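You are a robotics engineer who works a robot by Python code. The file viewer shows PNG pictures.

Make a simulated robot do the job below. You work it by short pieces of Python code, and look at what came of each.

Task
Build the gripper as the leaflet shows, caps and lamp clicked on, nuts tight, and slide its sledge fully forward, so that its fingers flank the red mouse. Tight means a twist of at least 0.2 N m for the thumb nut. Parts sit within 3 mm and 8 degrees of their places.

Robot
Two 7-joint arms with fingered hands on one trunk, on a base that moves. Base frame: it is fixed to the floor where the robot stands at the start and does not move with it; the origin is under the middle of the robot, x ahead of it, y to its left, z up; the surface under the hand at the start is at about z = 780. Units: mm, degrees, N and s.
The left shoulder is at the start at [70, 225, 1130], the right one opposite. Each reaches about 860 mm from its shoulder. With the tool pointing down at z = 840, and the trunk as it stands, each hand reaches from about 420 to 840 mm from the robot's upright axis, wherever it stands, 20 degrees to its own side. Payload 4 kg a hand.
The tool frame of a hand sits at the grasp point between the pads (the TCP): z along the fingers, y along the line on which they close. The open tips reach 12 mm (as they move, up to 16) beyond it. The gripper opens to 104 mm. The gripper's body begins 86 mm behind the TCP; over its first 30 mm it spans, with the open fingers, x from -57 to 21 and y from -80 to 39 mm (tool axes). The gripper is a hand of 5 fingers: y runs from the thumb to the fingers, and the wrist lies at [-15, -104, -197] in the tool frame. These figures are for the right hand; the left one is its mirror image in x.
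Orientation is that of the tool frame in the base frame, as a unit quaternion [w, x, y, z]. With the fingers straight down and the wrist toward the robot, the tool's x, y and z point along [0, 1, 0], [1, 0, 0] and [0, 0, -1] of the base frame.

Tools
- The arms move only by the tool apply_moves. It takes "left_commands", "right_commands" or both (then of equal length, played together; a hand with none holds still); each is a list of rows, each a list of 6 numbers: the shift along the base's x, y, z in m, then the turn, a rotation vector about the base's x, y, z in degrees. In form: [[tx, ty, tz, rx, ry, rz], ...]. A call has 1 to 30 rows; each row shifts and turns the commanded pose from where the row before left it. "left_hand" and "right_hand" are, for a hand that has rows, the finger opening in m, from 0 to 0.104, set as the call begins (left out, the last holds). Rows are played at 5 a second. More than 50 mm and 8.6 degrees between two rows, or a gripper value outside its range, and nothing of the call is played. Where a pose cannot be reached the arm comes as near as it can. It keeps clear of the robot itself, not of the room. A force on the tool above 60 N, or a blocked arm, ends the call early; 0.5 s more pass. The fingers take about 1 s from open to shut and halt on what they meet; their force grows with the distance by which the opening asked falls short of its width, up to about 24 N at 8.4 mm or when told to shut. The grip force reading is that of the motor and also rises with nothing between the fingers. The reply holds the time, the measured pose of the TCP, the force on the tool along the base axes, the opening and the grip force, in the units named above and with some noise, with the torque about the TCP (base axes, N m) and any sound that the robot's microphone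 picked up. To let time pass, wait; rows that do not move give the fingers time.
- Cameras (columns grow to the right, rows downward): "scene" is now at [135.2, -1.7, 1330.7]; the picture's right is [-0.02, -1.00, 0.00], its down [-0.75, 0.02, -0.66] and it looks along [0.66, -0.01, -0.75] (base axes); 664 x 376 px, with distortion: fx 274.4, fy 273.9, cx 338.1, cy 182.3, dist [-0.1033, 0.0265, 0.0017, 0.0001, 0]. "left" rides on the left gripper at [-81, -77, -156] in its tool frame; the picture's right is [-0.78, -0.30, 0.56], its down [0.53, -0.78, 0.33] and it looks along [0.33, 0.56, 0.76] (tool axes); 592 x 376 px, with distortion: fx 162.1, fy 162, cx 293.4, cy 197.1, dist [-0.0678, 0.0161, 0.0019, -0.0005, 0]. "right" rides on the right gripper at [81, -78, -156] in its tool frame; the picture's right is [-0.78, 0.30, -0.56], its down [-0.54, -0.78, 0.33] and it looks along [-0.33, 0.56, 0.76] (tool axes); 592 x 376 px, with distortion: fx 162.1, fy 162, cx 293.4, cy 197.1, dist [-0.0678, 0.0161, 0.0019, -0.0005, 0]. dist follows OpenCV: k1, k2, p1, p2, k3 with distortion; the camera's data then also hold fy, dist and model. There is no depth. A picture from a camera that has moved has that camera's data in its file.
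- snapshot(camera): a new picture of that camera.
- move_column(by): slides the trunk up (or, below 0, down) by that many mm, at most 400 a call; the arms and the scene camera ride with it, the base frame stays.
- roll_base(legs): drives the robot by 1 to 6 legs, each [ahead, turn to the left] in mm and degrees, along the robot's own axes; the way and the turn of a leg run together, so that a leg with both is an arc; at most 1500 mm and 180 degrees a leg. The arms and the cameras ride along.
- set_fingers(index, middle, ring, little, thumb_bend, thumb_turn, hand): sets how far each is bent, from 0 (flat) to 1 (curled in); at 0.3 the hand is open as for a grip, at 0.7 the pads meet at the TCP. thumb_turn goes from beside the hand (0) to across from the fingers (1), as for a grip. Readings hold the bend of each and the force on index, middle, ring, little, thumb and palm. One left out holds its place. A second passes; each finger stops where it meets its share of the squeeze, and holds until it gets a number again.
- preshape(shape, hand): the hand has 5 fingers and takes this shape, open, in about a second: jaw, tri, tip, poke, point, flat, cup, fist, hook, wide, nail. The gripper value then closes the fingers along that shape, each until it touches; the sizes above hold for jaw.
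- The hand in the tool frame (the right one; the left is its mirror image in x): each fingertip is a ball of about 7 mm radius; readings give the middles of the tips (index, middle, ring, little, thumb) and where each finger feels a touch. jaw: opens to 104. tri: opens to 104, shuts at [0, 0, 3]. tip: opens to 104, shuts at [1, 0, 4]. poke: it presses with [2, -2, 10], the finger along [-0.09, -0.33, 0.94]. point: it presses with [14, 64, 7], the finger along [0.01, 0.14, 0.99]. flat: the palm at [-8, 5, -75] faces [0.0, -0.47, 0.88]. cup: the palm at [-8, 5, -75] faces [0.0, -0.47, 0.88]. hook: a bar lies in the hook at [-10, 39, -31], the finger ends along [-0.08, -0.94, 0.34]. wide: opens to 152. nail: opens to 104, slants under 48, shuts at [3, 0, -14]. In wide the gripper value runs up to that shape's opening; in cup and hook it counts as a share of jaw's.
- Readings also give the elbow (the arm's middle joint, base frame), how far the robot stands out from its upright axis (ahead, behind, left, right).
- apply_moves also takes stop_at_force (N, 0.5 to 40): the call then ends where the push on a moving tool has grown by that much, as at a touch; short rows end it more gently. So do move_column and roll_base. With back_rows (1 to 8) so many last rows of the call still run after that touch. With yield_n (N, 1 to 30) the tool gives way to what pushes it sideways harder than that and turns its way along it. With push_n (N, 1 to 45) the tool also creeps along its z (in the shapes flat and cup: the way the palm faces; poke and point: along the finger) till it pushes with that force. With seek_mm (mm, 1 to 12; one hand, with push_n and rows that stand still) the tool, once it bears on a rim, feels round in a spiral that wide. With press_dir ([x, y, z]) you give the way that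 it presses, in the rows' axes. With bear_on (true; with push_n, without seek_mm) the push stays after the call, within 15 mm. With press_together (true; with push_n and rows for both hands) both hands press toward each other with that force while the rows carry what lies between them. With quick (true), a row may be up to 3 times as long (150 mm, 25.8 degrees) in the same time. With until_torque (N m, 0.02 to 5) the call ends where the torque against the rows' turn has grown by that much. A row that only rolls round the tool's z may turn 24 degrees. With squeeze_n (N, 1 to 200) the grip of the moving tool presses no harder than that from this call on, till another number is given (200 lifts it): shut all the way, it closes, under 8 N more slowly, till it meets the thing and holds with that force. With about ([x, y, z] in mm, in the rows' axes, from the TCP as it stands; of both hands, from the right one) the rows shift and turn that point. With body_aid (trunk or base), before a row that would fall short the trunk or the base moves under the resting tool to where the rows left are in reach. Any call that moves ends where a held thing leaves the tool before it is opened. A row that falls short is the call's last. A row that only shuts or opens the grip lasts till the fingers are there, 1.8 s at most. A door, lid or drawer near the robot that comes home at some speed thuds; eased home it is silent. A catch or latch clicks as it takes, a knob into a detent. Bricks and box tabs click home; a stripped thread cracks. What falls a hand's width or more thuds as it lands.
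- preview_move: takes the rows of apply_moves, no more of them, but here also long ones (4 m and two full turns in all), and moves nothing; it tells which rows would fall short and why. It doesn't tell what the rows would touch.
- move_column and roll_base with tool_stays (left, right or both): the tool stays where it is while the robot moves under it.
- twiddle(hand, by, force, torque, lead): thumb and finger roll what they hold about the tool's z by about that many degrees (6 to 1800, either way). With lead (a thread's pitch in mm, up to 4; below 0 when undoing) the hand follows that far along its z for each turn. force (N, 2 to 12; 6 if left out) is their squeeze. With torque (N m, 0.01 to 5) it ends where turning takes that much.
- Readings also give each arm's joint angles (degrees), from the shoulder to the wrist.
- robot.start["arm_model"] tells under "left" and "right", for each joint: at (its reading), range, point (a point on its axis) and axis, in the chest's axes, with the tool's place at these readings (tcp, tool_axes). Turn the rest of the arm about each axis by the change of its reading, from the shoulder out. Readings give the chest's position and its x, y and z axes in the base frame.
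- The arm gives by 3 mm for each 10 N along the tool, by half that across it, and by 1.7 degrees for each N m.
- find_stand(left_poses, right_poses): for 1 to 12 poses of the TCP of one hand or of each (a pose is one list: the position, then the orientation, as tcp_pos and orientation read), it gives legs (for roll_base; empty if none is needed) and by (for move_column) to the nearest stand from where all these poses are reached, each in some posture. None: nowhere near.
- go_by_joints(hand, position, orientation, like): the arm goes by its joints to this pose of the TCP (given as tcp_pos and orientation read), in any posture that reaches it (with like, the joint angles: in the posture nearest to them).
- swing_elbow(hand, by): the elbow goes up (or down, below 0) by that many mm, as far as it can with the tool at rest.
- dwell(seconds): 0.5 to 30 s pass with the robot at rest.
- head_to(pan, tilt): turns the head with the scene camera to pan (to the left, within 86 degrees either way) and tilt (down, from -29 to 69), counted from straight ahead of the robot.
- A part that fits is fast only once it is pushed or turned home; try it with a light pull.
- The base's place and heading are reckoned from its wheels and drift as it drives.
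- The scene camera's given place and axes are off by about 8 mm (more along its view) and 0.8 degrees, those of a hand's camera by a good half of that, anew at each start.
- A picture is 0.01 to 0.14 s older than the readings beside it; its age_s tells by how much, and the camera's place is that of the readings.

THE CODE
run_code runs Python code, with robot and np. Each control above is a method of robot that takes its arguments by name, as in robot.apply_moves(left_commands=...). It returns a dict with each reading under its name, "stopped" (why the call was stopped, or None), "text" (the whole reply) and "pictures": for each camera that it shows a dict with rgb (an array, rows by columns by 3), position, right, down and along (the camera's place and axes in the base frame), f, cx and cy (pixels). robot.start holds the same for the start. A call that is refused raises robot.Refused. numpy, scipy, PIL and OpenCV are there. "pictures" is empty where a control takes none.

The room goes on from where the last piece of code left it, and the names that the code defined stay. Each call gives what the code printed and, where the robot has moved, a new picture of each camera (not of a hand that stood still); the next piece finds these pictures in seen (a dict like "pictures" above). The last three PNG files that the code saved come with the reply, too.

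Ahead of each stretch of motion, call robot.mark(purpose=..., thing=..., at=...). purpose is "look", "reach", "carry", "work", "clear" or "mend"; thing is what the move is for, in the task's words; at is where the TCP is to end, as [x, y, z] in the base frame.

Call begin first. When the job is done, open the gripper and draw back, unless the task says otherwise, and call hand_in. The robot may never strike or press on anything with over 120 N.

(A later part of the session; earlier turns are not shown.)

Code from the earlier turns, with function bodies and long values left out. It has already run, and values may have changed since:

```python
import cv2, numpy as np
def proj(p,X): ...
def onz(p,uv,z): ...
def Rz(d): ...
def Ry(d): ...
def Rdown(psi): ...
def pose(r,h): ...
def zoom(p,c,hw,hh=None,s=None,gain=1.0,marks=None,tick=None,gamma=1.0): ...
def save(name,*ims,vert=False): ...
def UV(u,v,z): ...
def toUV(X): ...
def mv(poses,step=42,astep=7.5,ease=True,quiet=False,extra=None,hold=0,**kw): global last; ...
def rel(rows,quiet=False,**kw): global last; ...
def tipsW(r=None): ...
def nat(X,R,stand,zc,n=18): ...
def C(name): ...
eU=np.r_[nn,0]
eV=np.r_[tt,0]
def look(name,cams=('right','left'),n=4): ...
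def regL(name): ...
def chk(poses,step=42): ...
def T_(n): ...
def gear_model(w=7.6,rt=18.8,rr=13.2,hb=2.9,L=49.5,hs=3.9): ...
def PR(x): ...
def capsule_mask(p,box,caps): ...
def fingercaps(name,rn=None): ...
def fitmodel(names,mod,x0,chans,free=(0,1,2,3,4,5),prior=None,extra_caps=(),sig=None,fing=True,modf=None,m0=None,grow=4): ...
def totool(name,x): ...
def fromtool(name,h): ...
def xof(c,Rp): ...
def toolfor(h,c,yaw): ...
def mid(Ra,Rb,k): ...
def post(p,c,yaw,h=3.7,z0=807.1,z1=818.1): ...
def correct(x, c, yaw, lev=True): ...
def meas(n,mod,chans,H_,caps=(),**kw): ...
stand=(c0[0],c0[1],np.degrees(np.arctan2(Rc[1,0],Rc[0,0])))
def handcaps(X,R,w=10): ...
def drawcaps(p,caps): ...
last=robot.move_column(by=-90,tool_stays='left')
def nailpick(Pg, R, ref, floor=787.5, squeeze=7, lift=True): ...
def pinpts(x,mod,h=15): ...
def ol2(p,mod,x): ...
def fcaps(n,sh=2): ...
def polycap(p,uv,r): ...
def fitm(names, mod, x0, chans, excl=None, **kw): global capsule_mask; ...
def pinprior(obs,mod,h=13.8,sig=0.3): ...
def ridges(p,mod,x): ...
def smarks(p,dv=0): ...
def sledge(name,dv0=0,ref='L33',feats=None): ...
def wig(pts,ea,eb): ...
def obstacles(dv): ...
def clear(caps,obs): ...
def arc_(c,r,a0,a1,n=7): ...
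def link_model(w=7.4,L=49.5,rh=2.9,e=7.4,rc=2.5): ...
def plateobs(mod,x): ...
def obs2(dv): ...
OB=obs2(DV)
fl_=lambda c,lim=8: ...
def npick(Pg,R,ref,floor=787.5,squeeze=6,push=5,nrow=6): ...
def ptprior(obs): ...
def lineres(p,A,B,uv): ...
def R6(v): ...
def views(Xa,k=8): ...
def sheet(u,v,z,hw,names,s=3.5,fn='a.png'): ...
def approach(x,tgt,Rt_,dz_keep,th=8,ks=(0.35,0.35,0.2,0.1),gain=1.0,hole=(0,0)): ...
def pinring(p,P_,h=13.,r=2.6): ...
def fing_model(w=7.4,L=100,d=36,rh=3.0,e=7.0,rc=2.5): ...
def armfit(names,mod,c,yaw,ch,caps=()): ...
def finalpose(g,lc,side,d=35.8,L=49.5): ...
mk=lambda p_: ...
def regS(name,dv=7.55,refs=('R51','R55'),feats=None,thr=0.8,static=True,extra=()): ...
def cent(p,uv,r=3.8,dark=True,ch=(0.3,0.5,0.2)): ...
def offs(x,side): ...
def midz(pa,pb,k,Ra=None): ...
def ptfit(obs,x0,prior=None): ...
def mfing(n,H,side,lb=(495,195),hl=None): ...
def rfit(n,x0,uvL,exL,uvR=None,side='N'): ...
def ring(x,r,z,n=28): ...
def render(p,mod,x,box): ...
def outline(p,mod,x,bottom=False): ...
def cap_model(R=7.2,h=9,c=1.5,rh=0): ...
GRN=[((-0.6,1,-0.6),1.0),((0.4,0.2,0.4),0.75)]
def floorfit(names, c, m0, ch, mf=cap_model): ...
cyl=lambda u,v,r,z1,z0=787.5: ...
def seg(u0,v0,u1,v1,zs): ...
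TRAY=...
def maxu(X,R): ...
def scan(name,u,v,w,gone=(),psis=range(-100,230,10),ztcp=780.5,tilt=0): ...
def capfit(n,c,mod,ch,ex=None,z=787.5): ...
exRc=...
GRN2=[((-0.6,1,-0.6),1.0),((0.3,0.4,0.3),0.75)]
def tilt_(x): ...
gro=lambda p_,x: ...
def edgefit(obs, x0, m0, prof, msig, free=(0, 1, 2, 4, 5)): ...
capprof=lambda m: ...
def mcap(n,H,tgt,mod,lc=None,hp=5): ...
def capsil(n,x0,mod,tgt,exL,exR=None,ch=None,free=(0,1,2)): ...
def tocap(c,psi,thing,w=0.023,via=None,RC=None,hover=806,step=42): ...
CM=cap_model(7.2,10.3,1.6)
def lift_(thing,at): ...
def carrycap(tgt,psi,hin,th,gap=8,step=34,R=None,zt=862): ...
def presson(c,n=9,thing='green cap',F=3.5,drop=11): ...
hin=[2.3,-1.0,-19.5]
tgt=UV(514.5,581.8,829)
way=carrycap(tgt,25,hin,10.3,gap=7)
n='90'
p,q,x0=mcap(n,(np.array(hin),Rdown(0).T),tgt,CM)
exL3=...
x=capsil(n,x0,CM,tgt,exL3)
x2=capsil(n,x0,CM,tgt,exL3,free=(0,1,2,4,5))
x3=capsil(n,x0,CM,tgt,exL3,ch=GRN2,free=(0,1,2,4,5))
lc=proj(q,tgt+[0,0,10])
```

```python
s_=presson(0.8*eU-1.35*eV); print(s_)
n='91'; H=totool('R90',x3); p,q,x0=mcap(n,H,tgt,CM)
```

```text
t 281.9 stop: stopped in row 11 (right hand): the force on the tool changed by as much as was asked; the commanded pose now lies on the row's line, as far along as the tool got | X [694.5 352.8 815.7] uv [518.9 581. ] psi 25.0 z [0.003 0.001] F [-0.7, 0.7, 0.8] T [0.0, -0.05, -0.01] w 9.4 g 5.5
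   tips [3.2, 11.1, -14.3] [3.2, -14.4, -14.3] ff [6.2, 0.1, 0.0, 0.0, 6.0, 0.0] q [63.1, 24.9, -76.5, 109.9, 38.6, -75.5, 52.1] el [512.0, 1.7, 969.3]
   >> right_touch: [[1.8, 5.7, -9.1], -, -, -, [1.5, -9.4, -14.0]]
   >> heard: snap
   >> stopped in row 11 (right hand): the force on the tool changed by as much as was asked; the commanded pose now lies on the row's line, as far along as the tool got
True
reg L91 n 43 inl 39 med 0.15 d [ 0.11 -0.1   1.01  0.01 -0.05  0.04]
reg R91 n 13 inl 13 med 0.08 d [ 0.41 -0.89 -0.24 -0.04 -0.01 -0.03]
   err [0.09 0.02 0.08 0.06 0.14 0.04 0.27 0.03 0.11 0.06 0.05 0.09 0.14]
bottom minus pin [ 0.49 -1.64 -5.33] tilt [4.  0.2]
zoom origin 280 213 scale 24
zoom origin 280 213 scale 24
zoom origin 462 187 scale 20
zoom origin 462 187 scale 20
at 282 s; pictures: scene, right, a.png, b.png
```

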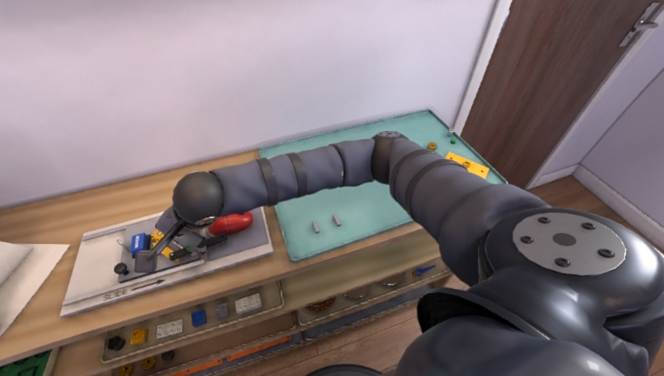

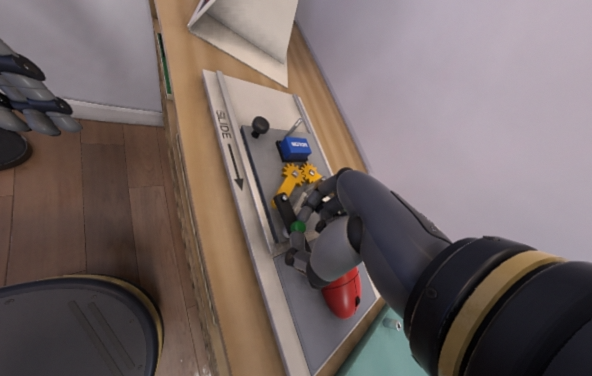

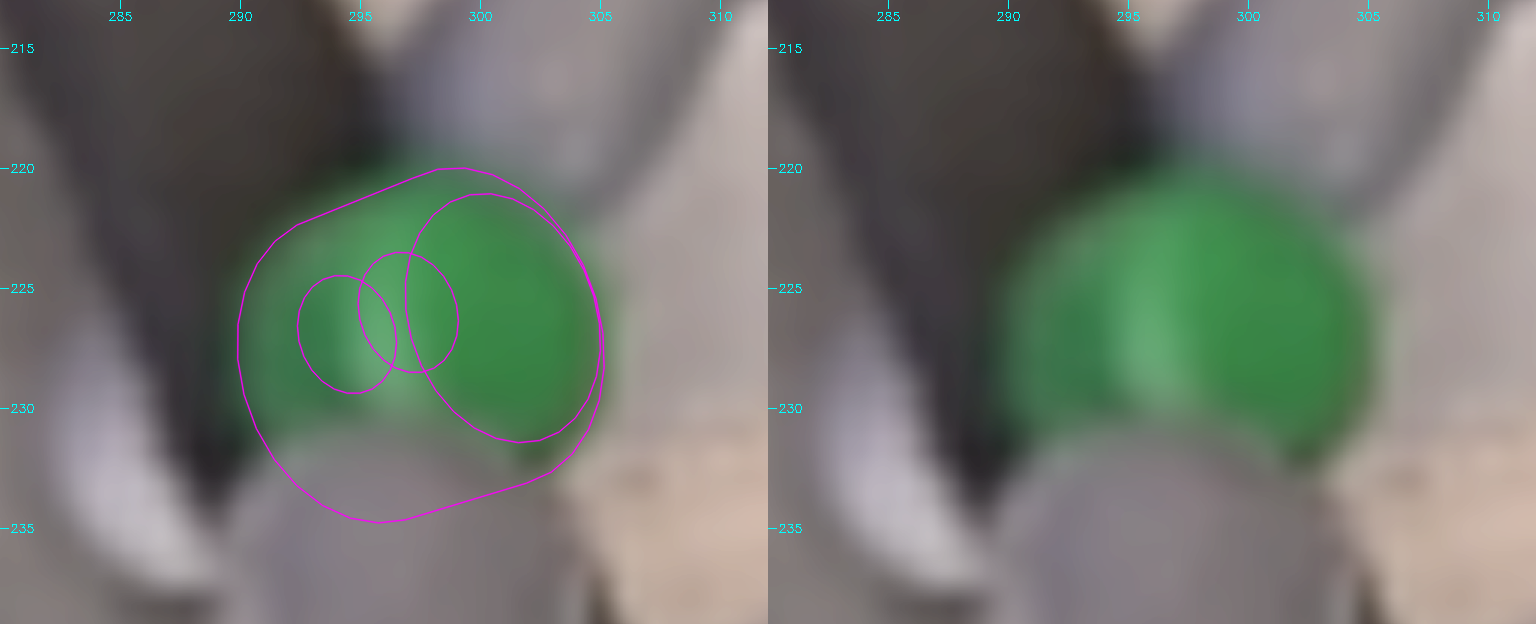

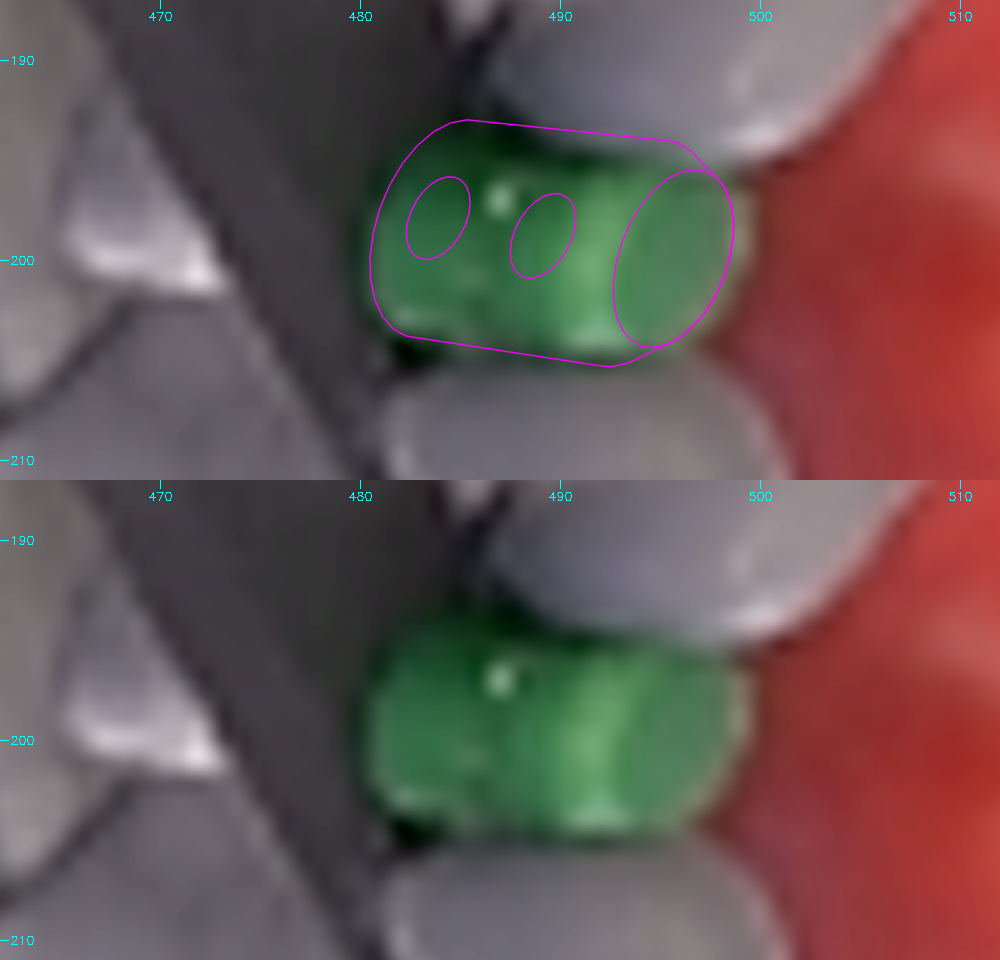

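```python
vs=views(UV(645,-140,797),12); print(vs)
sheet(640,-130,797.8,62,vs[:6]+['R88','R89'],s=3.2)
print({k:[ (np.round(toUV(a),1).tolist(),r) for a,r in v][:2] for k,v in TRAY.items() if len(v)<30})
```

```text
['R28', 'R27', 'R29', 'R89', 'R88', 'S0', 'R7', 'R8', 'S29', 'S30', 'S31', 'S34']
{}
at 282 s; pictures: a.png
```

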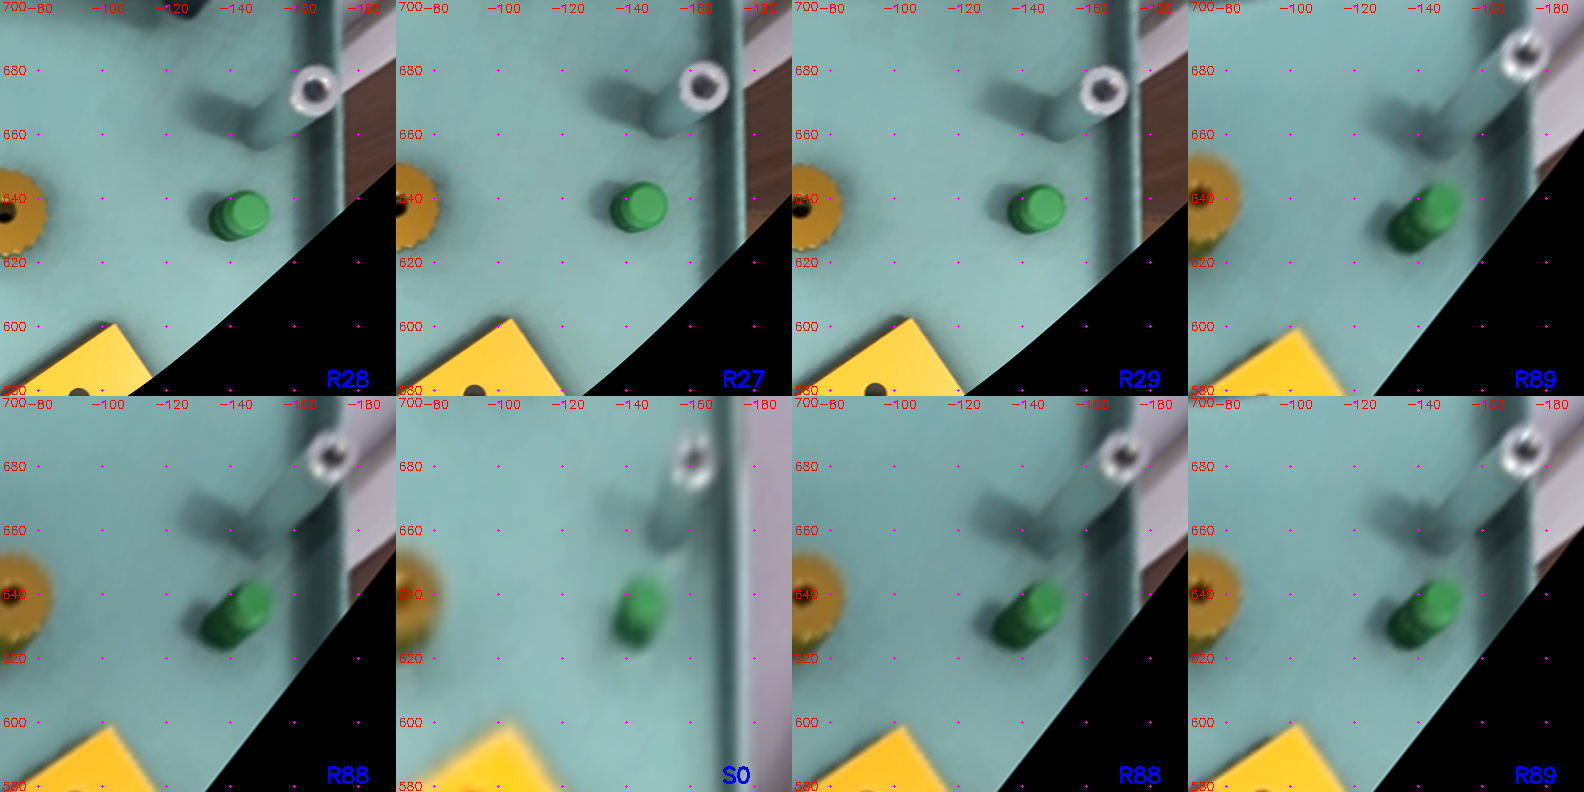

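```python
print(list(TRAY.keys()))
nm=[k for k in TRAY if np.linalg.norm(np.mean([a for a,_ in TRAY[k]],0)[:2]-UV(637,-144,0)[:2])<8]; print(nm)
ob={k:v for k,v in TRAY.items() if k not in nm and np.linalg.norm(np.array([a for a,_ in v])[:,:2]-UV(637,-144,0)[:2],axis=1).min()<80}; print(list(ob))
for tl in (-25,-15,0,15,25):
  for ps_ in (-8,-3,2,7,12):
    R_=Rdown(ps_)@Ry(tl); X_=UV(637,-144.5,794.5)-R_@[2.5,-0.5,-14]
    c_=clear(handcaps(X_,R_,22),ob)
    print(tl,ps_,'zaxis',np.round([R_[:,2]@eU,R_[:,2]@eV],2),fl_(c_,9),'maxu %.0f'%maxu(X_,R_),round(nat(X_,R_,stand,1110)))
```

```text
['cap1', 'cap2', 'cap3', 'cap4', 'sp1', 'sp2', 'nut1', 'nut2', 'or1', 'or2', 'lamp', 'rimF', 'rimL', 'rimR', 'rimN', 'plate']
['cap4']
['sp2', 'nut2', 'rimR', 'plate']
-25 -8 zaxis [ 0.1  -0.41] {'sp2': (5.9, 0)} maxu 682 -1
-25 -3 zaxis [ 0.13 -0.4 ] {'sp2': (7.8, 0), 'rimR': (6.4, 4)} maxu 681 -1
-25 2 zaxis [ 0.17 -0.39] {'rimR': (3.0, 4)} maxu 682 -1
-25 7 zaxis [ 0.2  -0.37] {'rimR': (-0.2, 4)} maxu 684 -1
-25 12 zaxis [ 0.23 -0.35] {'rimR': (-3.2, 4)} maxu 685 -1
-15 -8 zaxis [ 0.06 -0.25] {'sp2': (5.4, 7)} maxu 683 -1
-15 -3 zaxis [ 0.08 -0.25] {'sp2': (6.0, 7), 'rimR': (5.7, 4)} maxu 684 -1
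-15 2 zaxis [ 0.1  -0.24] {'sp2': (6.7, 7), 'rimR': (2.4, 4)} maxu 686 -1
-15 7 zaxis [ 0.12 -0.23] {'sp2': (7.6, 7), 'rimR': (-0.8, 4)} maxu 688 -1
-15 12 zaxis [ 0.14 -0.22] {'sp2': (8.4, 7), 'rimR': (-3.7, 4)} maxu 689 21
0 -8 zaxis [0. 0.] {'sp2': (1.2, 7), 'rimR': (7.9, 4)} maxu 686 24
0 -3 zaxis [0. 0.] {'sp2': (1.1, 7), 'rimR': (4.5, 4)} maxu 689 19
0 2 zaxis [0. 0.] {'sp2': (1.2, 7), 'rimR': (1.2, 4)} maxu 692 16
0 7 zaxis [0. 0.] {'sp2': (1.5, 7), 'rimR': (-1.8, 4)} maxu 695 34
0 12 zaxis [0. 0.] {'sp2': (2.0, 7), 'rimR': (-4.5, 4)} maxu 697 30
15 -8 zaxis [-0.06  0.25] {'sp2': (-3.1, 7), 'rimR': (6.4, 4)} maxu 690 26
15 -3 zaxis [-0.08  0.25] {'sp2': (-3.6, 7), 'rimR': (3.1, 4)} maxu 694 20
15 2 zaxis [-0.1   0.24] {'sp2': (-4.1, 7), 'rimR': (-0.0, 4)} maxu 699 13
15 7 zaxis [-0.12  0.23] {'sp2': (-4.4, 7), 'rimR': (-2.9, 4)} maxu 703 3
15 12 zaxis [-0.14  0.22] {'sp2': (-4.4, 7), 'rimR': (-5.4, 4)} maxu 707 -1
25 -8 zaxis [-0.1   0.41] {'sp2': (-6.3, 8), 'rimR': (4.9, 4)} maxu 692 5
25 -3 zaxis [-0.13  0.4 ] {'sp2': (-6.8, 7), 'rimR': (1.9, 4)} maxu 697 -1
25 2 zaxis [-0.17  0.39] {'sp2': (-7.4, 7), 'rimR': (-1.0, 4)} maxu 702 -1
25 7 zaxis [-0.2   0.37] {'sp2': (-7.5, 7), 'rimR': (-3.8, 4)} maxu 707 -1
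25 12 zaxis [-0.23  0.35] {'sp2': (-7.4, 7), 'rimR': (-6.1, 4)} maxu 711 -1
at 282 s; pictures: none, as the robot has not moved
```

```python
print([j['range'] for j in robot.start['arm_model']['right']['joints']] if 'joints' in robot.start['arm_model']['right'] else robot.start['arm_model']['right'].keys())
X0,R0_=pose(last,'right')
for tl in (-15,-10,-6):
    R_=Rdown(-4)@Ry(tl); X_=UV(637,-144.5,794.5)-R_@[2.5,-0.5,-14]
    way=[(X0+[0,0,50],R0_),(X_+[0,0,60],R_),(X_,R_)]
    print(tl); chk(way)
```

```text
dict_keys(['at', 'range', 'point', 'axis', 'slides', 'tcp', 'tool_axes'])
-15
rows 28 max u [582, 582, 582, 581, 582, 585, 588, 592, 597, 603, 609, 615, 622, 629, 636, 643, 650, 657, 663, 669, 673, 677, 681, 683, 683, 683, 683, 683, 683]
every row is in reach
right fingertips at the last pose, as now bent (base frame): [[552.0, -368.0, 794.0], [538.0, -366.0, 840.0], [536.0, -380.0, 852.0], [533.0, -391.0, 858.0], [527.0, -366.0, 794.0]]
-10
rows 28 max u [582, 582, 582, 582, 583, 585, 589, 593, 598, 604, 610, 617, 623, 631, 638, 645, 652, 658, 664, 670, 675, 679, 682, 684, 685, 685, 685, 685, 685]
every row is in reach
right fingertips at the last pose, as now bent (base frame): [[552.0, -367.0, 794.0], [538.0, -370.0, 840.0], [536.0, -385.0, 850.0], [533.0, -396.0, 856.0], [527.0, -366.0, 794.0]]
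-6
rows 28 max u [582, 582, 582, 582, 583, 586, 589, 593, 599, 604, 611, 618, 625, 632, 639, 646, 653, 660, 666, 671, 676, 680, 683, 685, 686, 686, 686, 686, 686]
every row is in reach
right fingertips at the last pose, as now bent (base frame): [[552.0, -367.0, 794.0], [538.0, -373.0, 840.0], [535.0, -389.0, 849.0], [533.0, -400.0, 854.0], [527.0, -365.0, 794.0]]
at 282 s; pictures: scene
```

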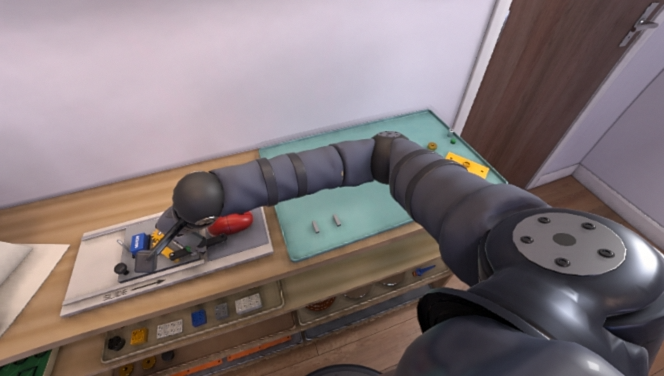

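```python
robot.mark(purpose='clear',thing='green cap',at=[float(v) for v in pose(last,'right')[0]+[0,0,4]])
rel([R6([0,0,1.5]),R6([0,0,1]),R6([0,0,1])],right_hand=0.022)
c=UV(637,-144.5,0); RC=Rdown(-4)@Ry(-13)
cc=c-RC@[0,0,-14]*[1,1,0]
way,RC=tocap(cc,0,'green cap',RC=RC)
mv(way,right_hand=0.022)
n='92'; look(n); x=capfit(n,c,CM,GRN)
p=C('R'+n); save('a.png',zoom(p,proj(p,x[:3])+[10,0],40,34,gain=1.3,marks=outline(p,CM,x)))
q=regL('L'+n); save('b.png',zoom(q,proj(q,UV(514,595,825)),30,25,s=14,gain=1.3,gamma=0.8,marks=pinring(q,UV(514.5,581.8,829),5,2.75)+pinring(q,UV(511.4,617.2,829),5,2.75)))
```

```text
t 283.0 stop: None | X [694.  351.6 818.9] uv [518.9 579.7] psi 25.0 z [0.003 0.001] F [0.2, -0.2, -0.4] T [0.02, 0.01, -0.03] w 21.6 g 0.0
   tips [3.5, 18.3, -13.6] [2.9, -19.0, -14.9] ff [0.0, 0.1, 0.0, 0.0, 0.0, 0.0] q [63.4, 24.9, -76.2, 110.0, 39.0, -75.9, 52.0] el [514.6, 1.7, 972.4]
rows 21 max u [581, 582, 585, 589, 595, 602, 609, 615, 620, 626, 632, 638, 643, 649, 655, 660, 666, 671, 677, 682, 683, 684]
every row is in reach
right fingertips at the last pose, as now bent (base frame): [[560.0, -367.0, 819.0], [538.0, -367.0, 860.0], [535.0, -382.0, 871.0], [533.0, -392.0, 880.0], [523.0, -364.0, 820.0]]
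t 287.7 stop: None | X [ 540.7 -372.3  805.8] uv [ 639.  -150.5] psi -4.0 z [-0.013 -0.219] F [-0.7, -0.4, -0.1] T [0.0, -0.02, 0.0] w 22.3 g 0.1
   tips [2.5, 18.9, -14.0] [2.9, -19.0, -14.9] ff [0.1, 0.0, 0.1, 0.1, 0.0, 0.1] q [55.5, 98.5, -82.1, 76.5, 113.0, -27.8, -37.2] el [198.5, -183.3, 1125.0]
fit ['R92'] uv [ 637.48 -145.81  797.8 ] yaw,rx,ry [0. 0. 0.] se [0.32 0.41] m [] cost 8.1
zoom origin 257 194 scale 8
reg L92 n 42 inl 36 med 0.13 d [ 0.37 -0.09  0.98 -0.   -0.01  0.02]
zoom origin 452 166 scale 14
at 288 s; pictures: scene, right, a.png, b.png
```

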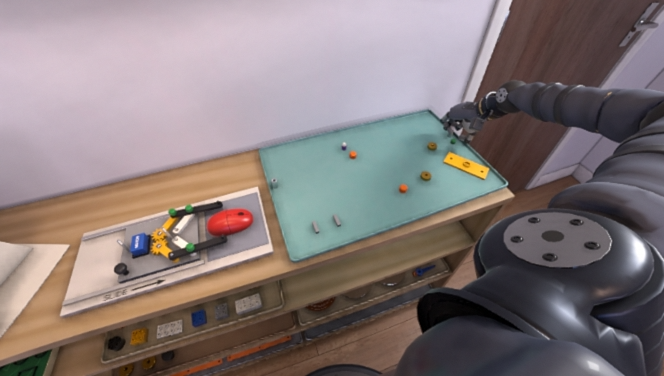

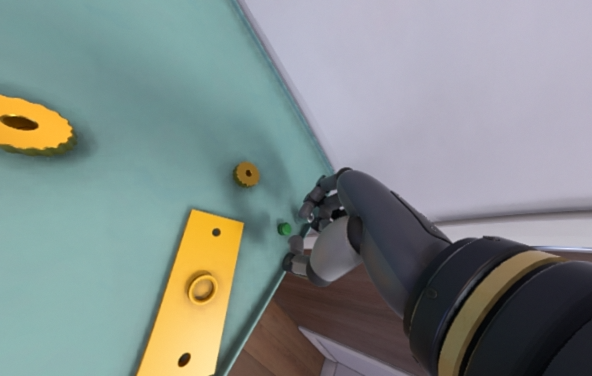

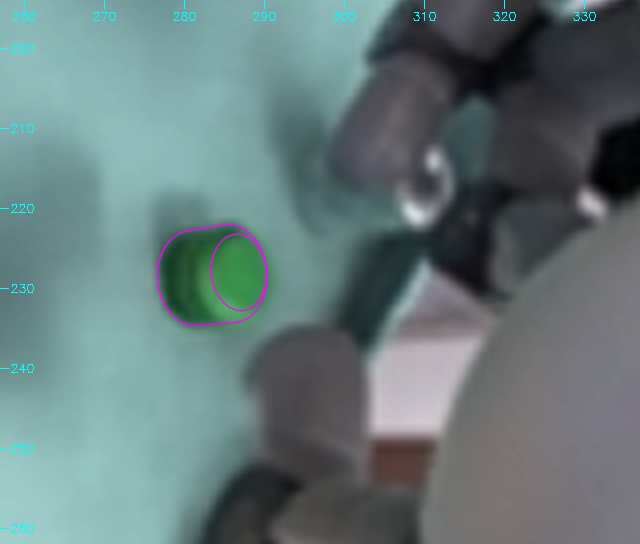

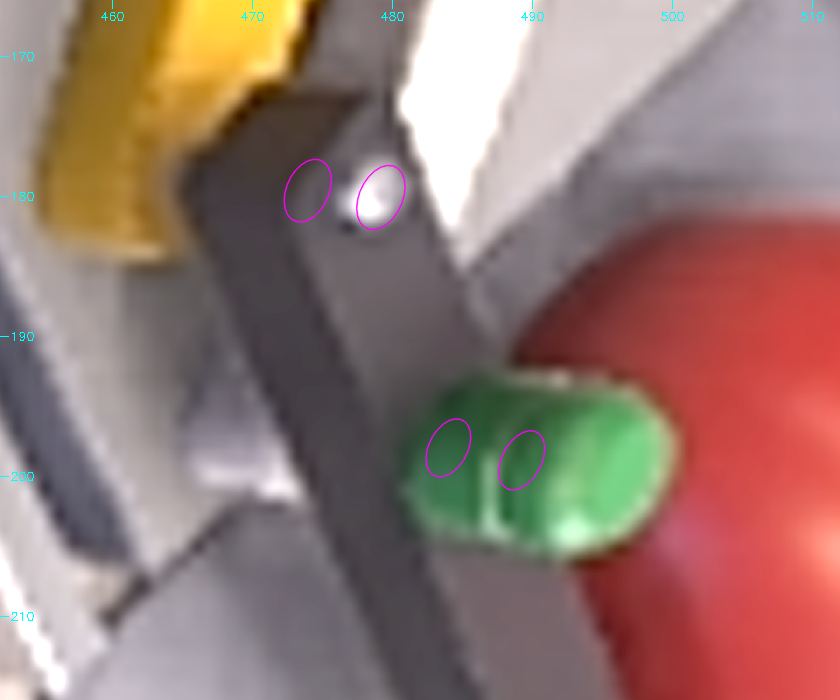

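```python
print('spacer',np.round(toUV(onz(p,(310,217.3),810.4)),1),'rim foot',np.round(toUV(onz(p,(300,231),787.5)),1),np.round(toUV(onz(p,(303,224),787.5)),1), 'rim top outer',np.round(toUV(onz(p,(306,233),795.5)),1))
```

```text
spacer [ 667.2 -156.9  810.4] rim foot [ 659.8 -171.2  787.5] [ 671.6 -169.1  787.5] rim top outer [ 659.6 -175.5  795.5]
at 288 s; pictures: none, as the robot has not moved
```

```python
ok=npick(x[:3],RC,'R'+n)
tgt=UV(511.4,617.4,829)
if ok: lift_('green cap',tgt+[0,0,-10])
n='93'; look(n); p=C('R'+n)
Rt4=RC.T@Rz(0)   # cap axes in the tool frame
hin=np.array([2.8,-1.3,-14])+RC.T@[0,0,5.6]
x0=fromtool('R'+n,(hin,Rt4))
save('a.png',zoom(p,(296,226),16,13,s=24,gain=1.6,gamma=0.8,marks=outline(p,CM,x0)),zoom(p,(296,226),16,13,s=24,gain=1.6,gamma=0.8))
print(hin)
```

```text
move [ -0.6  -1.2 -25.5] [-0.4  0.1 -0.2]
t 289.6 stop: stopped in row 6 (right hand): the force on the tool changed by as much as was asked; the commanded pose now lies on the row's line, as far along as the tool got | X [ 541.4 -371.9  783.5] uv [ 639.5 -149.8] psi -4.4 z [-0.014 -0.23 ] F [-0.8, 0.2, -0.2] T [0.01, 0.03, 0.01] w 22.3 g 0.1
   tips [3.0, 18.0, -13.9] [2.9, -19.0, -14.9] ff [0.0, 0.2, 0.1, 0.1, 0.1, 0.1] q [54.0, 96.9, -84.3, 75.8, 113.8, -23.7, -37.3] el [205.0, -183.6, 1120.0]
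   >> stopped in row 6 (right hand): the force on the tool changed by as much as was asked; the commanded pose now lies on the row's line, as far along as the tool got
   tips z [796.4 797.3]
HIGH CONTACT
zoom origin 280 213 scale 24
zoom origin 280 213 scale 24
[  1.5402741   -1.3        -19.45647236]
at 290 s; pictures: scene, right, a.png
```

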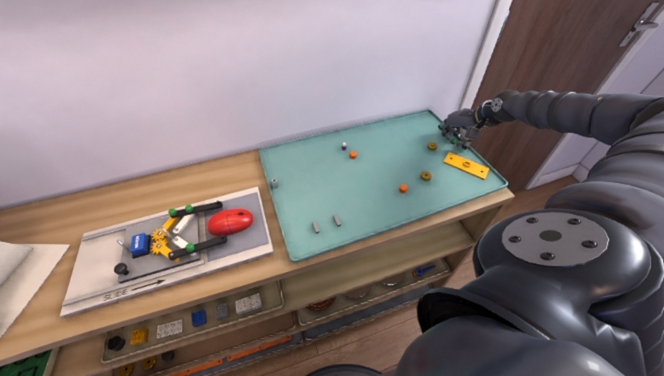

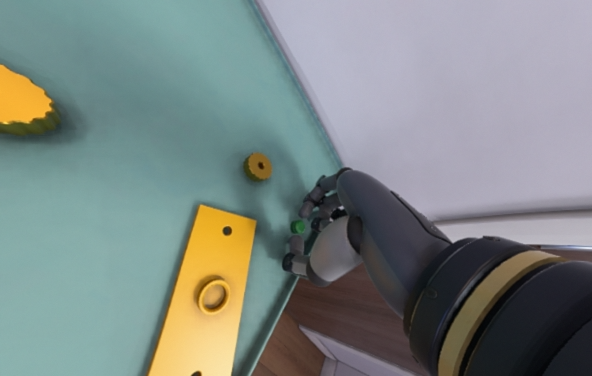

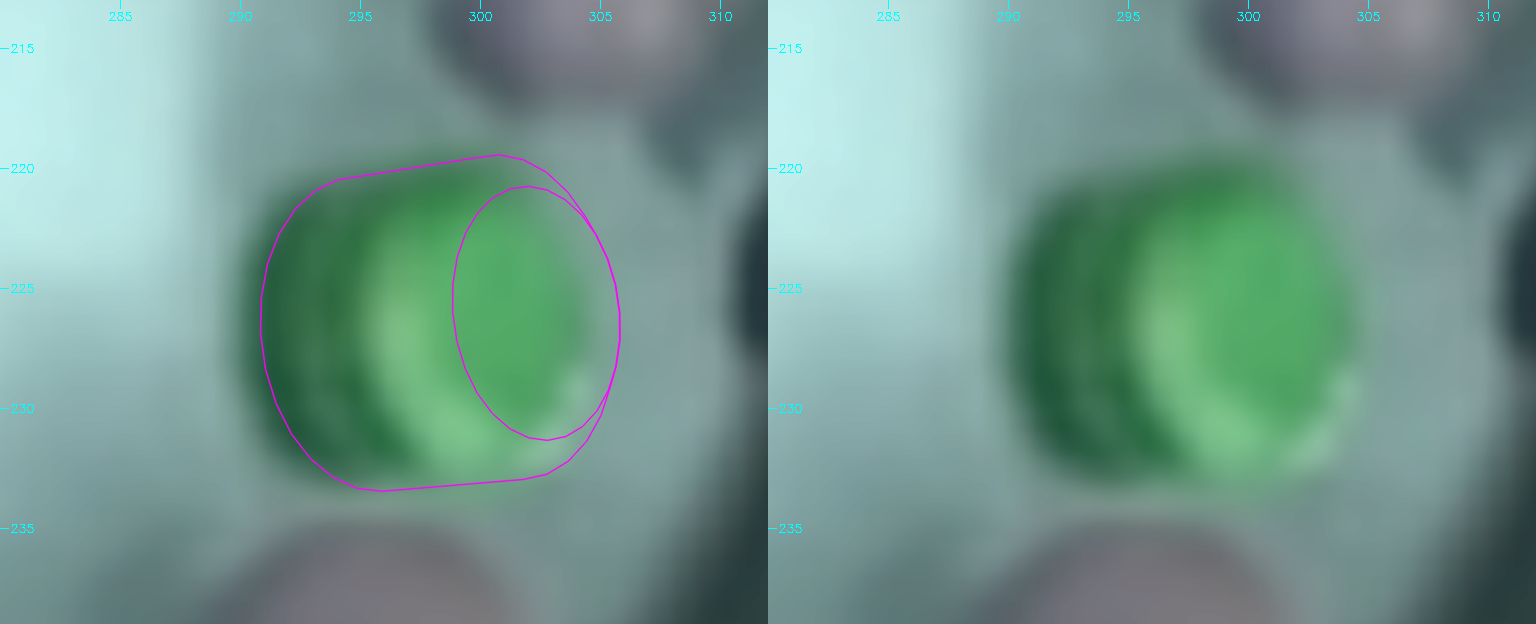

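```python
rel([R6([0,0,0])]*4,push_n=2.5,press_dir=[0,0,-1])
print(np.round([t[2] for t in tipsW()],1))
```

```text
t 290.7 stop: None | X [ 541.6 -372.6  780.7] uv [ 640.  -150.4] psi -4.4 z [-0.014 -0.23 ] F [-0.3, -0.3, 0.4] T [-0.06, -0.02, 0.01] w 22.3 g 0.1
   tips [3.0, 18.0, -13.9] [2.9, -19.0, -14.9] ff [0.4, 0.0, 0.0, 0.1, 0.0, 0.0] q [53.9, 96.6, -84.6, 75.5, 114.2, -23.3, -37.7] el [207.8, -186.4, 1118.9]
   >> right_touch: [[5.6, 13.8, -7.4], -, -, -, -]
[793.6 794.5]
at 291 s; pictures: scene, right
```

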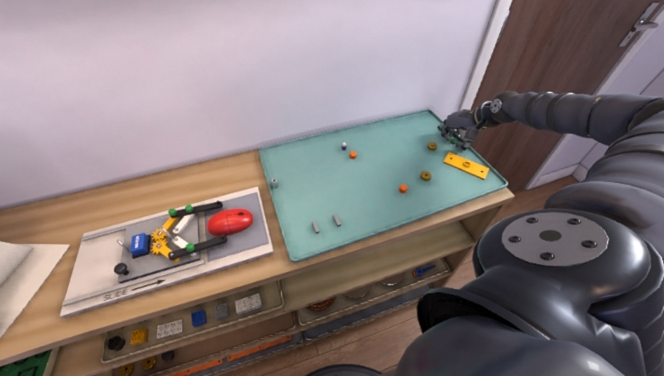

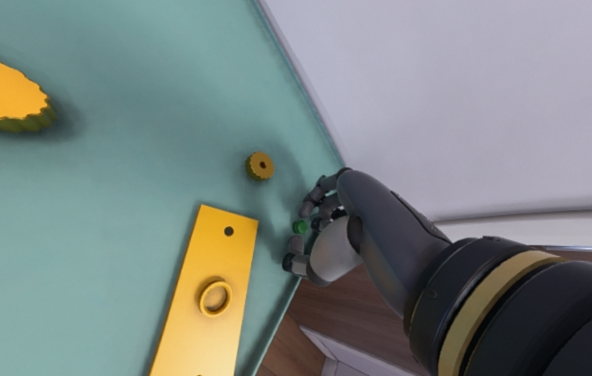

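```python
rel([[0,0,0,0,0,0]]*6,right_hand=0.0,squeeze_n=6,push_n=4.5,press_dir=[0,0,-1])
lift_('green cap',tgt+[0,0,-10])
n='93'; look(n); p=C('R'+n)
x0=fromtool('R'+n,(hin,Rt4))
xh=fitm(['R'+n],CM,x0,GRN2,excl={'R'+n:exRc},fing=False,free=(0,1)); print(totool('R'+n,xh))
save('a.png',zoom(p,(296,226),16,13,s=24,gain=1.6,gamma=0.8,marks=outline(p,CM,xh)),zoom(p,(296,226),16,13,s=24,gain=1.6,gamma=0.8))
```

```text
t 293.1 stop: None | X [ 540.1 -372.3  779.2] uv [ 638.4 -150.7] psi -4.4 z [-0.012 -0.233] F [0.0, -0.6, 3.6] T [0.0, -0.06, -0.02] w 11.1 g 6.3
   tips [4.4, 11.6, -14.0] [3.0, -14.1, -14.4] ff [7.7, 0.1, 0.1, 0.0, 5.4, 0.0] q [53.9, 96.6, -84.9, 75.4, 114.9, -22.9, -38.3] el [207.8, -186.4, 1118.9]
   >> right_touch: [[3.2, 8.7, -9.4], -, -, -, [1.8, -7.4, -13.9]]
t 294.3 stop: None | X [ 541.  -371.8  800.8] uv [ 639.1 -149.9] psi -4.4 z [-0.016 -0.231] F [-0.5, 0.8, 0.9] T [0.03, -0.04, -0.02] w 10.0 g 5.8
   tips [3.7, 11.6, -12.7] [3.0, -14.1, -14.4] ff [5.2, 0.1, 0.0, 0.0, 5.3, 0.0] q [54.3, 98.2, -81.8, 76.9, 111.4, -26.2, -35.4] el [200.1, -184.0, 1125.1]
   >> right_touch: [[2.3, 6.8, -11.6], -, -, -, [1.0, -8.4, -12.8]]
fit ['R93'] uv [ 637.97 -147.73  819.77] yaw,rx,ry [-0.3 -0.3 -0.1] se [0.41 0.48] m [] cost 24.8
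(array([ -0.96505387,  -1.53723286, -18.8630646 ]), array([[ 0.06796862,  0.97199655, -0.22495105],
       [ 0.99756405, -0.06975647,  0.        ],
       [-0.01569179, -0.22440308, -0.97437006]]))
zoom origin 280 213 scale 24
zoom origin 280 213 scale 24
at 294 s; pictures: scene, right, a.png
```

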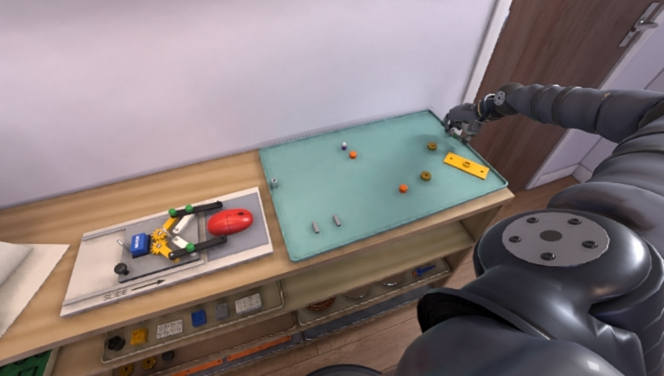

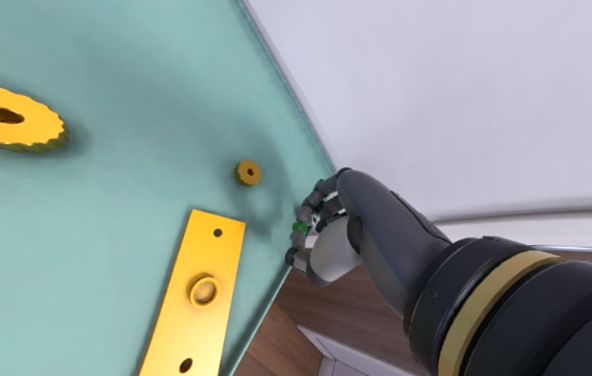

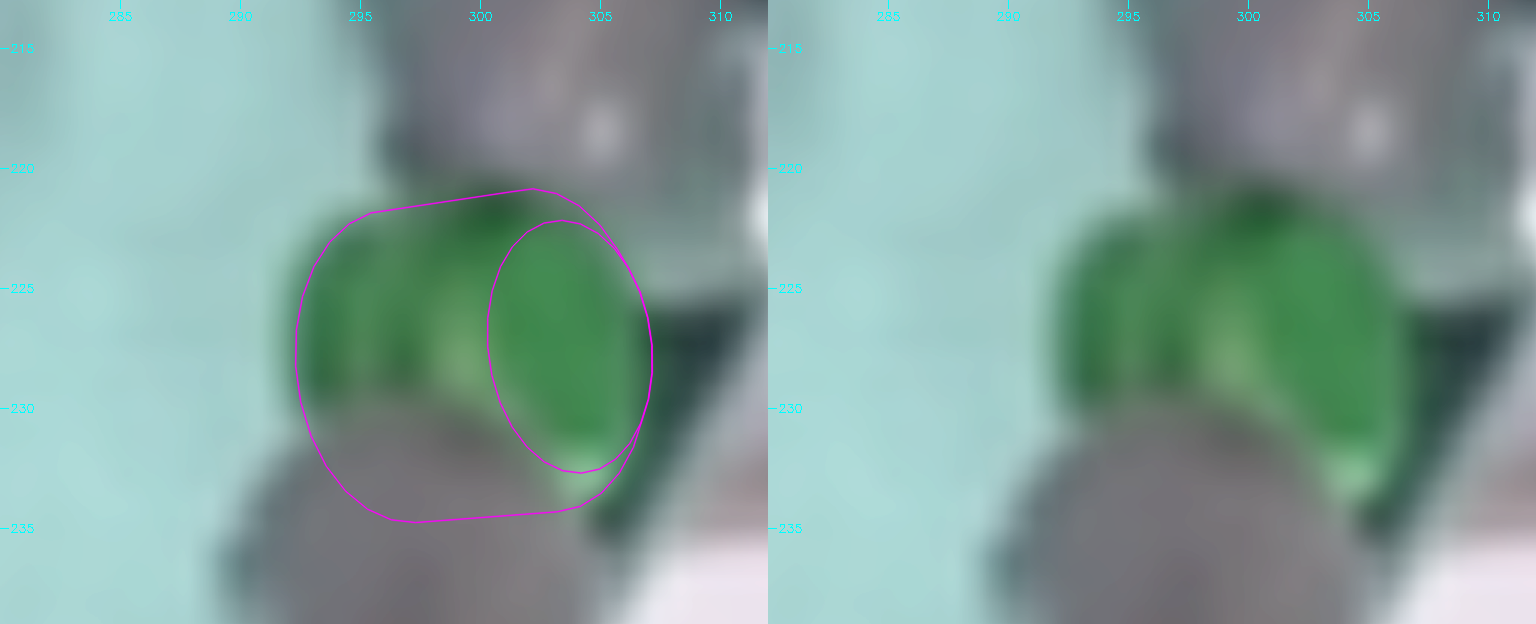

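```python
hin=np.array([-0.3,-1.5,-19.0]); Rn=Rdown(25)@Ry(-13)
OB['cN']=cyl(514.5,581.8,7.2,824,834.5) if False else [(UV(514.5,581.8,z),7.2) for z in (826,828)]
X_=tgt+[0,0,4.5]-Rn@hin; print(X_,fl_(clear(handcaps(X_,Rn,22),OB),14))
way=carrycap(tgt,25,hin,10.3,gap=7,R=Rn)
```

```text
[703.78042923 386.48471284 814.91948345] {'aN': (7.4, 3), 'gN': (6.1, 0), 'cN': (12.2, 3)}
rows 26 max u [683, 683, 681, 676, 671, 666, 661, 656, 651, 646, 641, 636, 631, 626, 621, 615, 610, 605, 600, 595, 589, 584, 579, 574, 569, 567, 567]
every row is in reach
right fingertips at the last pose, as now bent (base frame): [[712.0, 397.0, 840.0], [700.0, 390.0, 887.0], [703.0, 375.0, 897.0], [708.0, 366.0, 905.0], [688.0, 386.0, 842.0]]
at 294 s; pictures: scene
```

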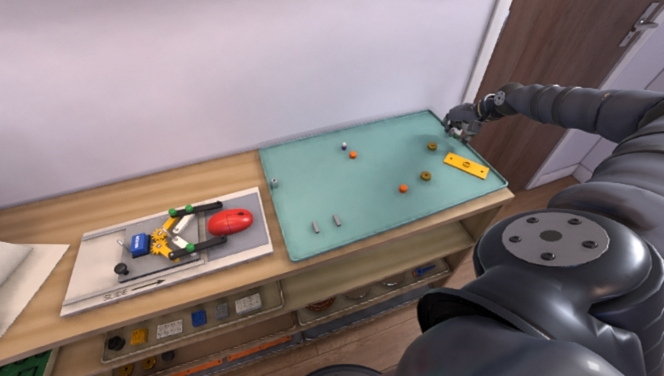

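```python
mv(way,step=34)
n='94'; p,q,x0=mcap(n,(hin,Rt4),tgt,CM)
```

```text
t 299.8 stop: None | X [704.2 385.8 827.4] uv [516.  615.2] psi 25.1 z [ 0.089 -0.205] F [0.0, -1.0, -0.5] T [0.0, 0.03, -0.02] w 8.8 g 6.7
   tips [2.7, 10.6, -13.6] [3.0, -14.1, -14.4] ff [5.2, 0.0, 0.0, 0.1, 5.1, 0.0] q [64.7, 12.2, -77.9, 103.9, 30.4, -89.2, 49.3] el [537.7, 69.5, 968.9]
   >> right_touch: [[0.8, 5.4, -8.5], -, -, -, [1.7, -8.8, -11.9]]
reg L94 n 42 inl 37 med 0.10 d [ 0.41 -0.19  0.96  0.   -0.02  0.02]
reg R94 n 9 inl 9 med 0.14 d [-0.27 -0.81 -0.2  -0.04  0.01 -0.01]
   err [0.2  0.08 0.09 0.14 0.11 0.02 0.16 0.15 0.26]
bottom minus pin [ 0.46 -0.53  7.08] tilt [0.3 0.2]
zoom origin 280 213 scale 24
zoom origin 280 213 scale 24
zoom origin 466 169 scale 20
zoom origin 466 169 scale 20
at 300 s; pictures: scene, right, a.png, b.png
```

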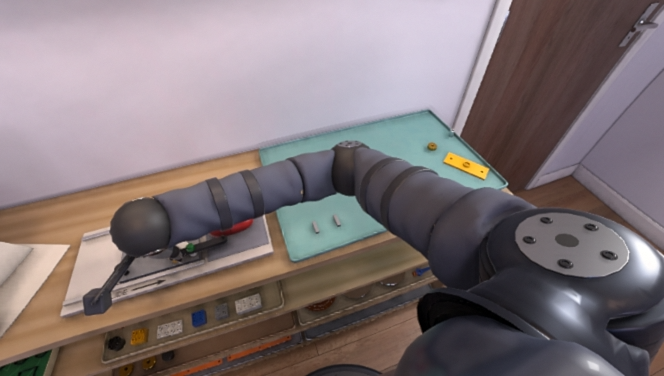

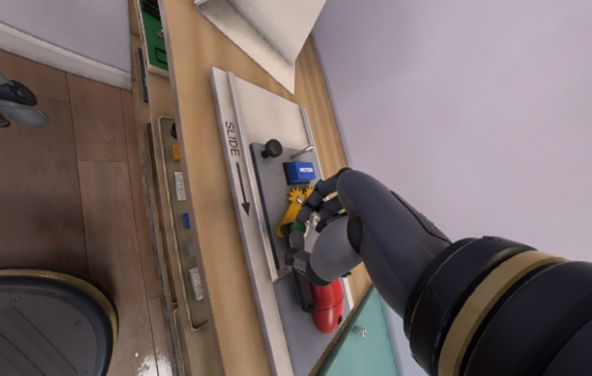

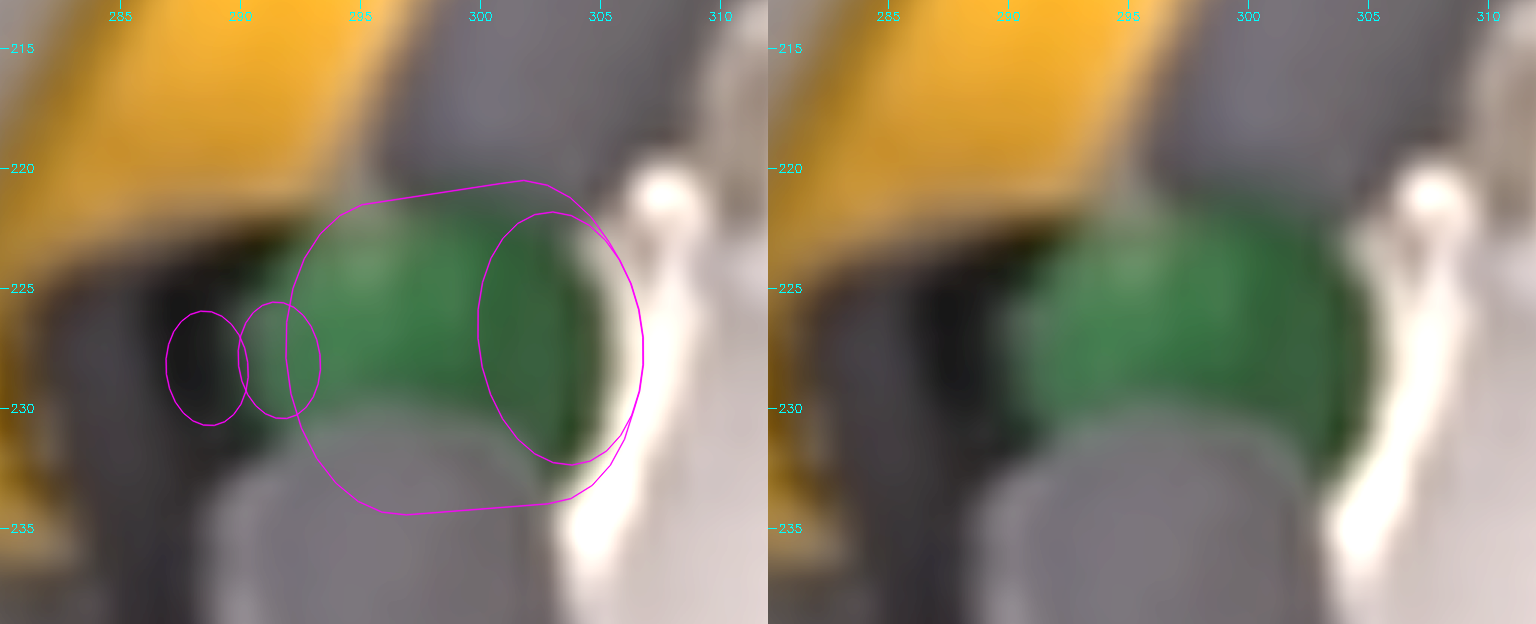

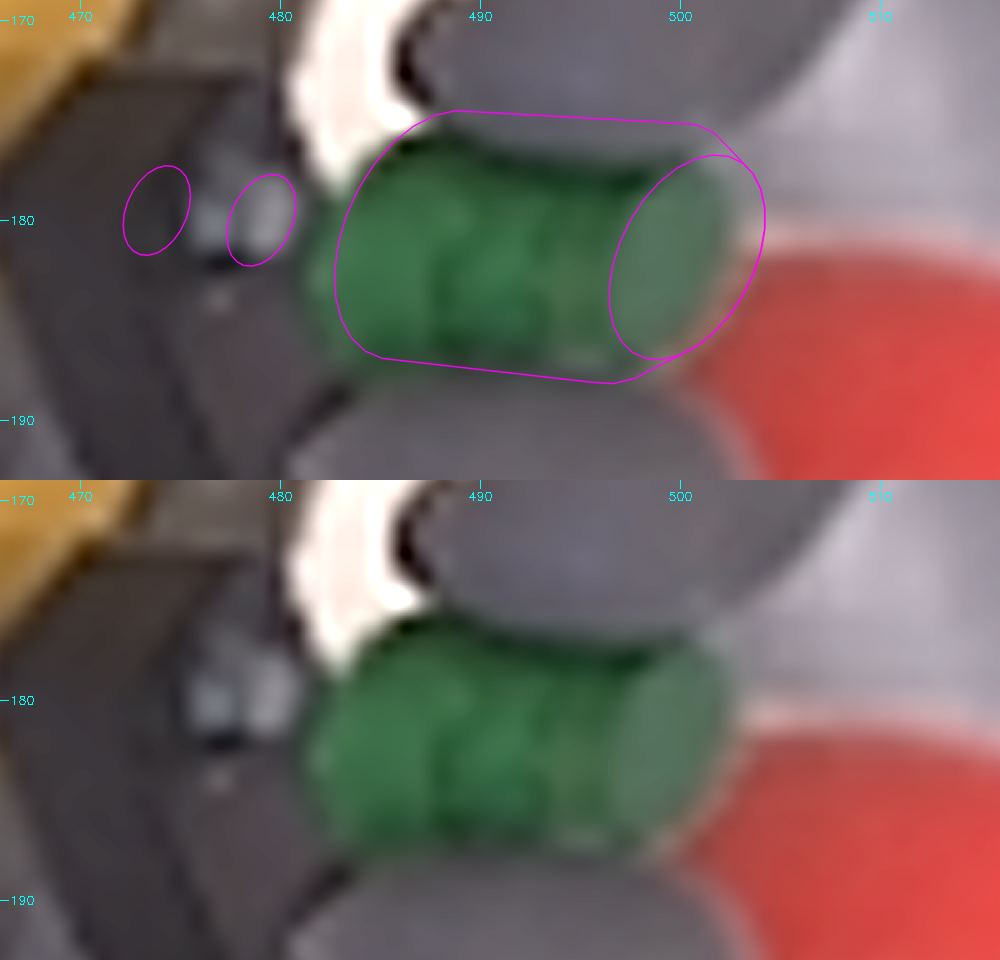

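```python
exL4=[[(487,165),(512,165),(505,174),(501,176.5),(496,177.5),(490,176.5),(487.5,175)],[(482,189),(486,187.8),(493,187.3),(499,188.5),(503,193),(480,196)],[(474,176),(480.5,176),(480.5,183),(474,183)]]
exR4=[[(288,236),(290,232),(294,229.5),(299,229.5),(302,232),(304,240),(305,260),(284,260)],[(296,219),(297,221.5),(301,221),(304,222.5),(312,208),(298,208)]]
res=[]
for ch_,fr in ((GRN2[:1],(0,1,2)),(GRN2,(0,1,2)),(GRN2,(0,1,2,4,5))):
    x=capsil(n,x0,CM,tgt,exL4,exR4,ch=ch_,free=fr); res.append(x); print(totool('R'+n,x)[0])
x,x3=res[1],res[2]
lc=proj(q,tgt+[0,0,10])
save('a.png',zoom(p,(296,226),16,13,s=24,gain=1.6,gamma=0.8,marks=outline(p,CM,x)+pinring(p,tgt,5,2.75)),zoom(p,(296,226),16,13,s=24,gain=1.6,gamma=0.8,marks=outline(p,CM,x3)))
save('b.png',zoom(q,lc,25,12,s=20,gain=1.4,gamma=0.8,marks=outline(q,CM,x)+pinring(q,tgt,5,2.75)),zoom(q,lc,25,12,s=20,gain=1.4,gamma=0.8,marks=outline(q,CM,x3)),vert=True)
p1=C('R91'); p0=C('R90')
save('c.png',*[zoom(pp,proj(pp,tgt),12,12,s=24,gain=1.6,gamma=0.8,marks=pinring(pp,tgt,5,2.75)) for pp in (p0,p1)])
```

```text
fit ['R94', 'L94'] uv [510.97 616.   845.6 ] yaw,rx,ry [29.1 -0.1  0.3] se [0.62 0.82 0.69] m [] cost 17.9
bottom minus pin [-0.48 -1.43  6.3 ] tilt [0.3 0.2]
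[ -0.06873749  -2.79690413 -18.24512216]
fit ['R94', 'L94'] uv [509.9  617.39 846.14] yaw,rx,ry [29.1 -0.1  0.3] se [0.43 0.51 0.47] m [] cost 100.7
bottom minus pin [-1.55 -0.04  6.84] tilt [0.3 0.2]
[  1.5021222   -2.53425486 -19.15756817]
fit ['R94', 'L94'] uv [509.35 617.68 846.69] yaw,rx,ry [29.1 -0.8  1.4] se [0.49 0.51 0.46 3.55 3.14] m [] cost 100.6
bottom minus pin [-2.22  0.05  7.4 ] tilt [1.  1.3]
[  1.96190238  -2.70529183 -19.82935803]
zoom origin 280 213 scale 24
zoom origin 280 213 scale 24
zoom origin 465 169 scale 20
zoom origin 465 169 scale 20
zoom origin 269 190 scale 24
zoom origin 272 184 scale 24
at 300 s; pictures: a.png, b.png, c.png
```

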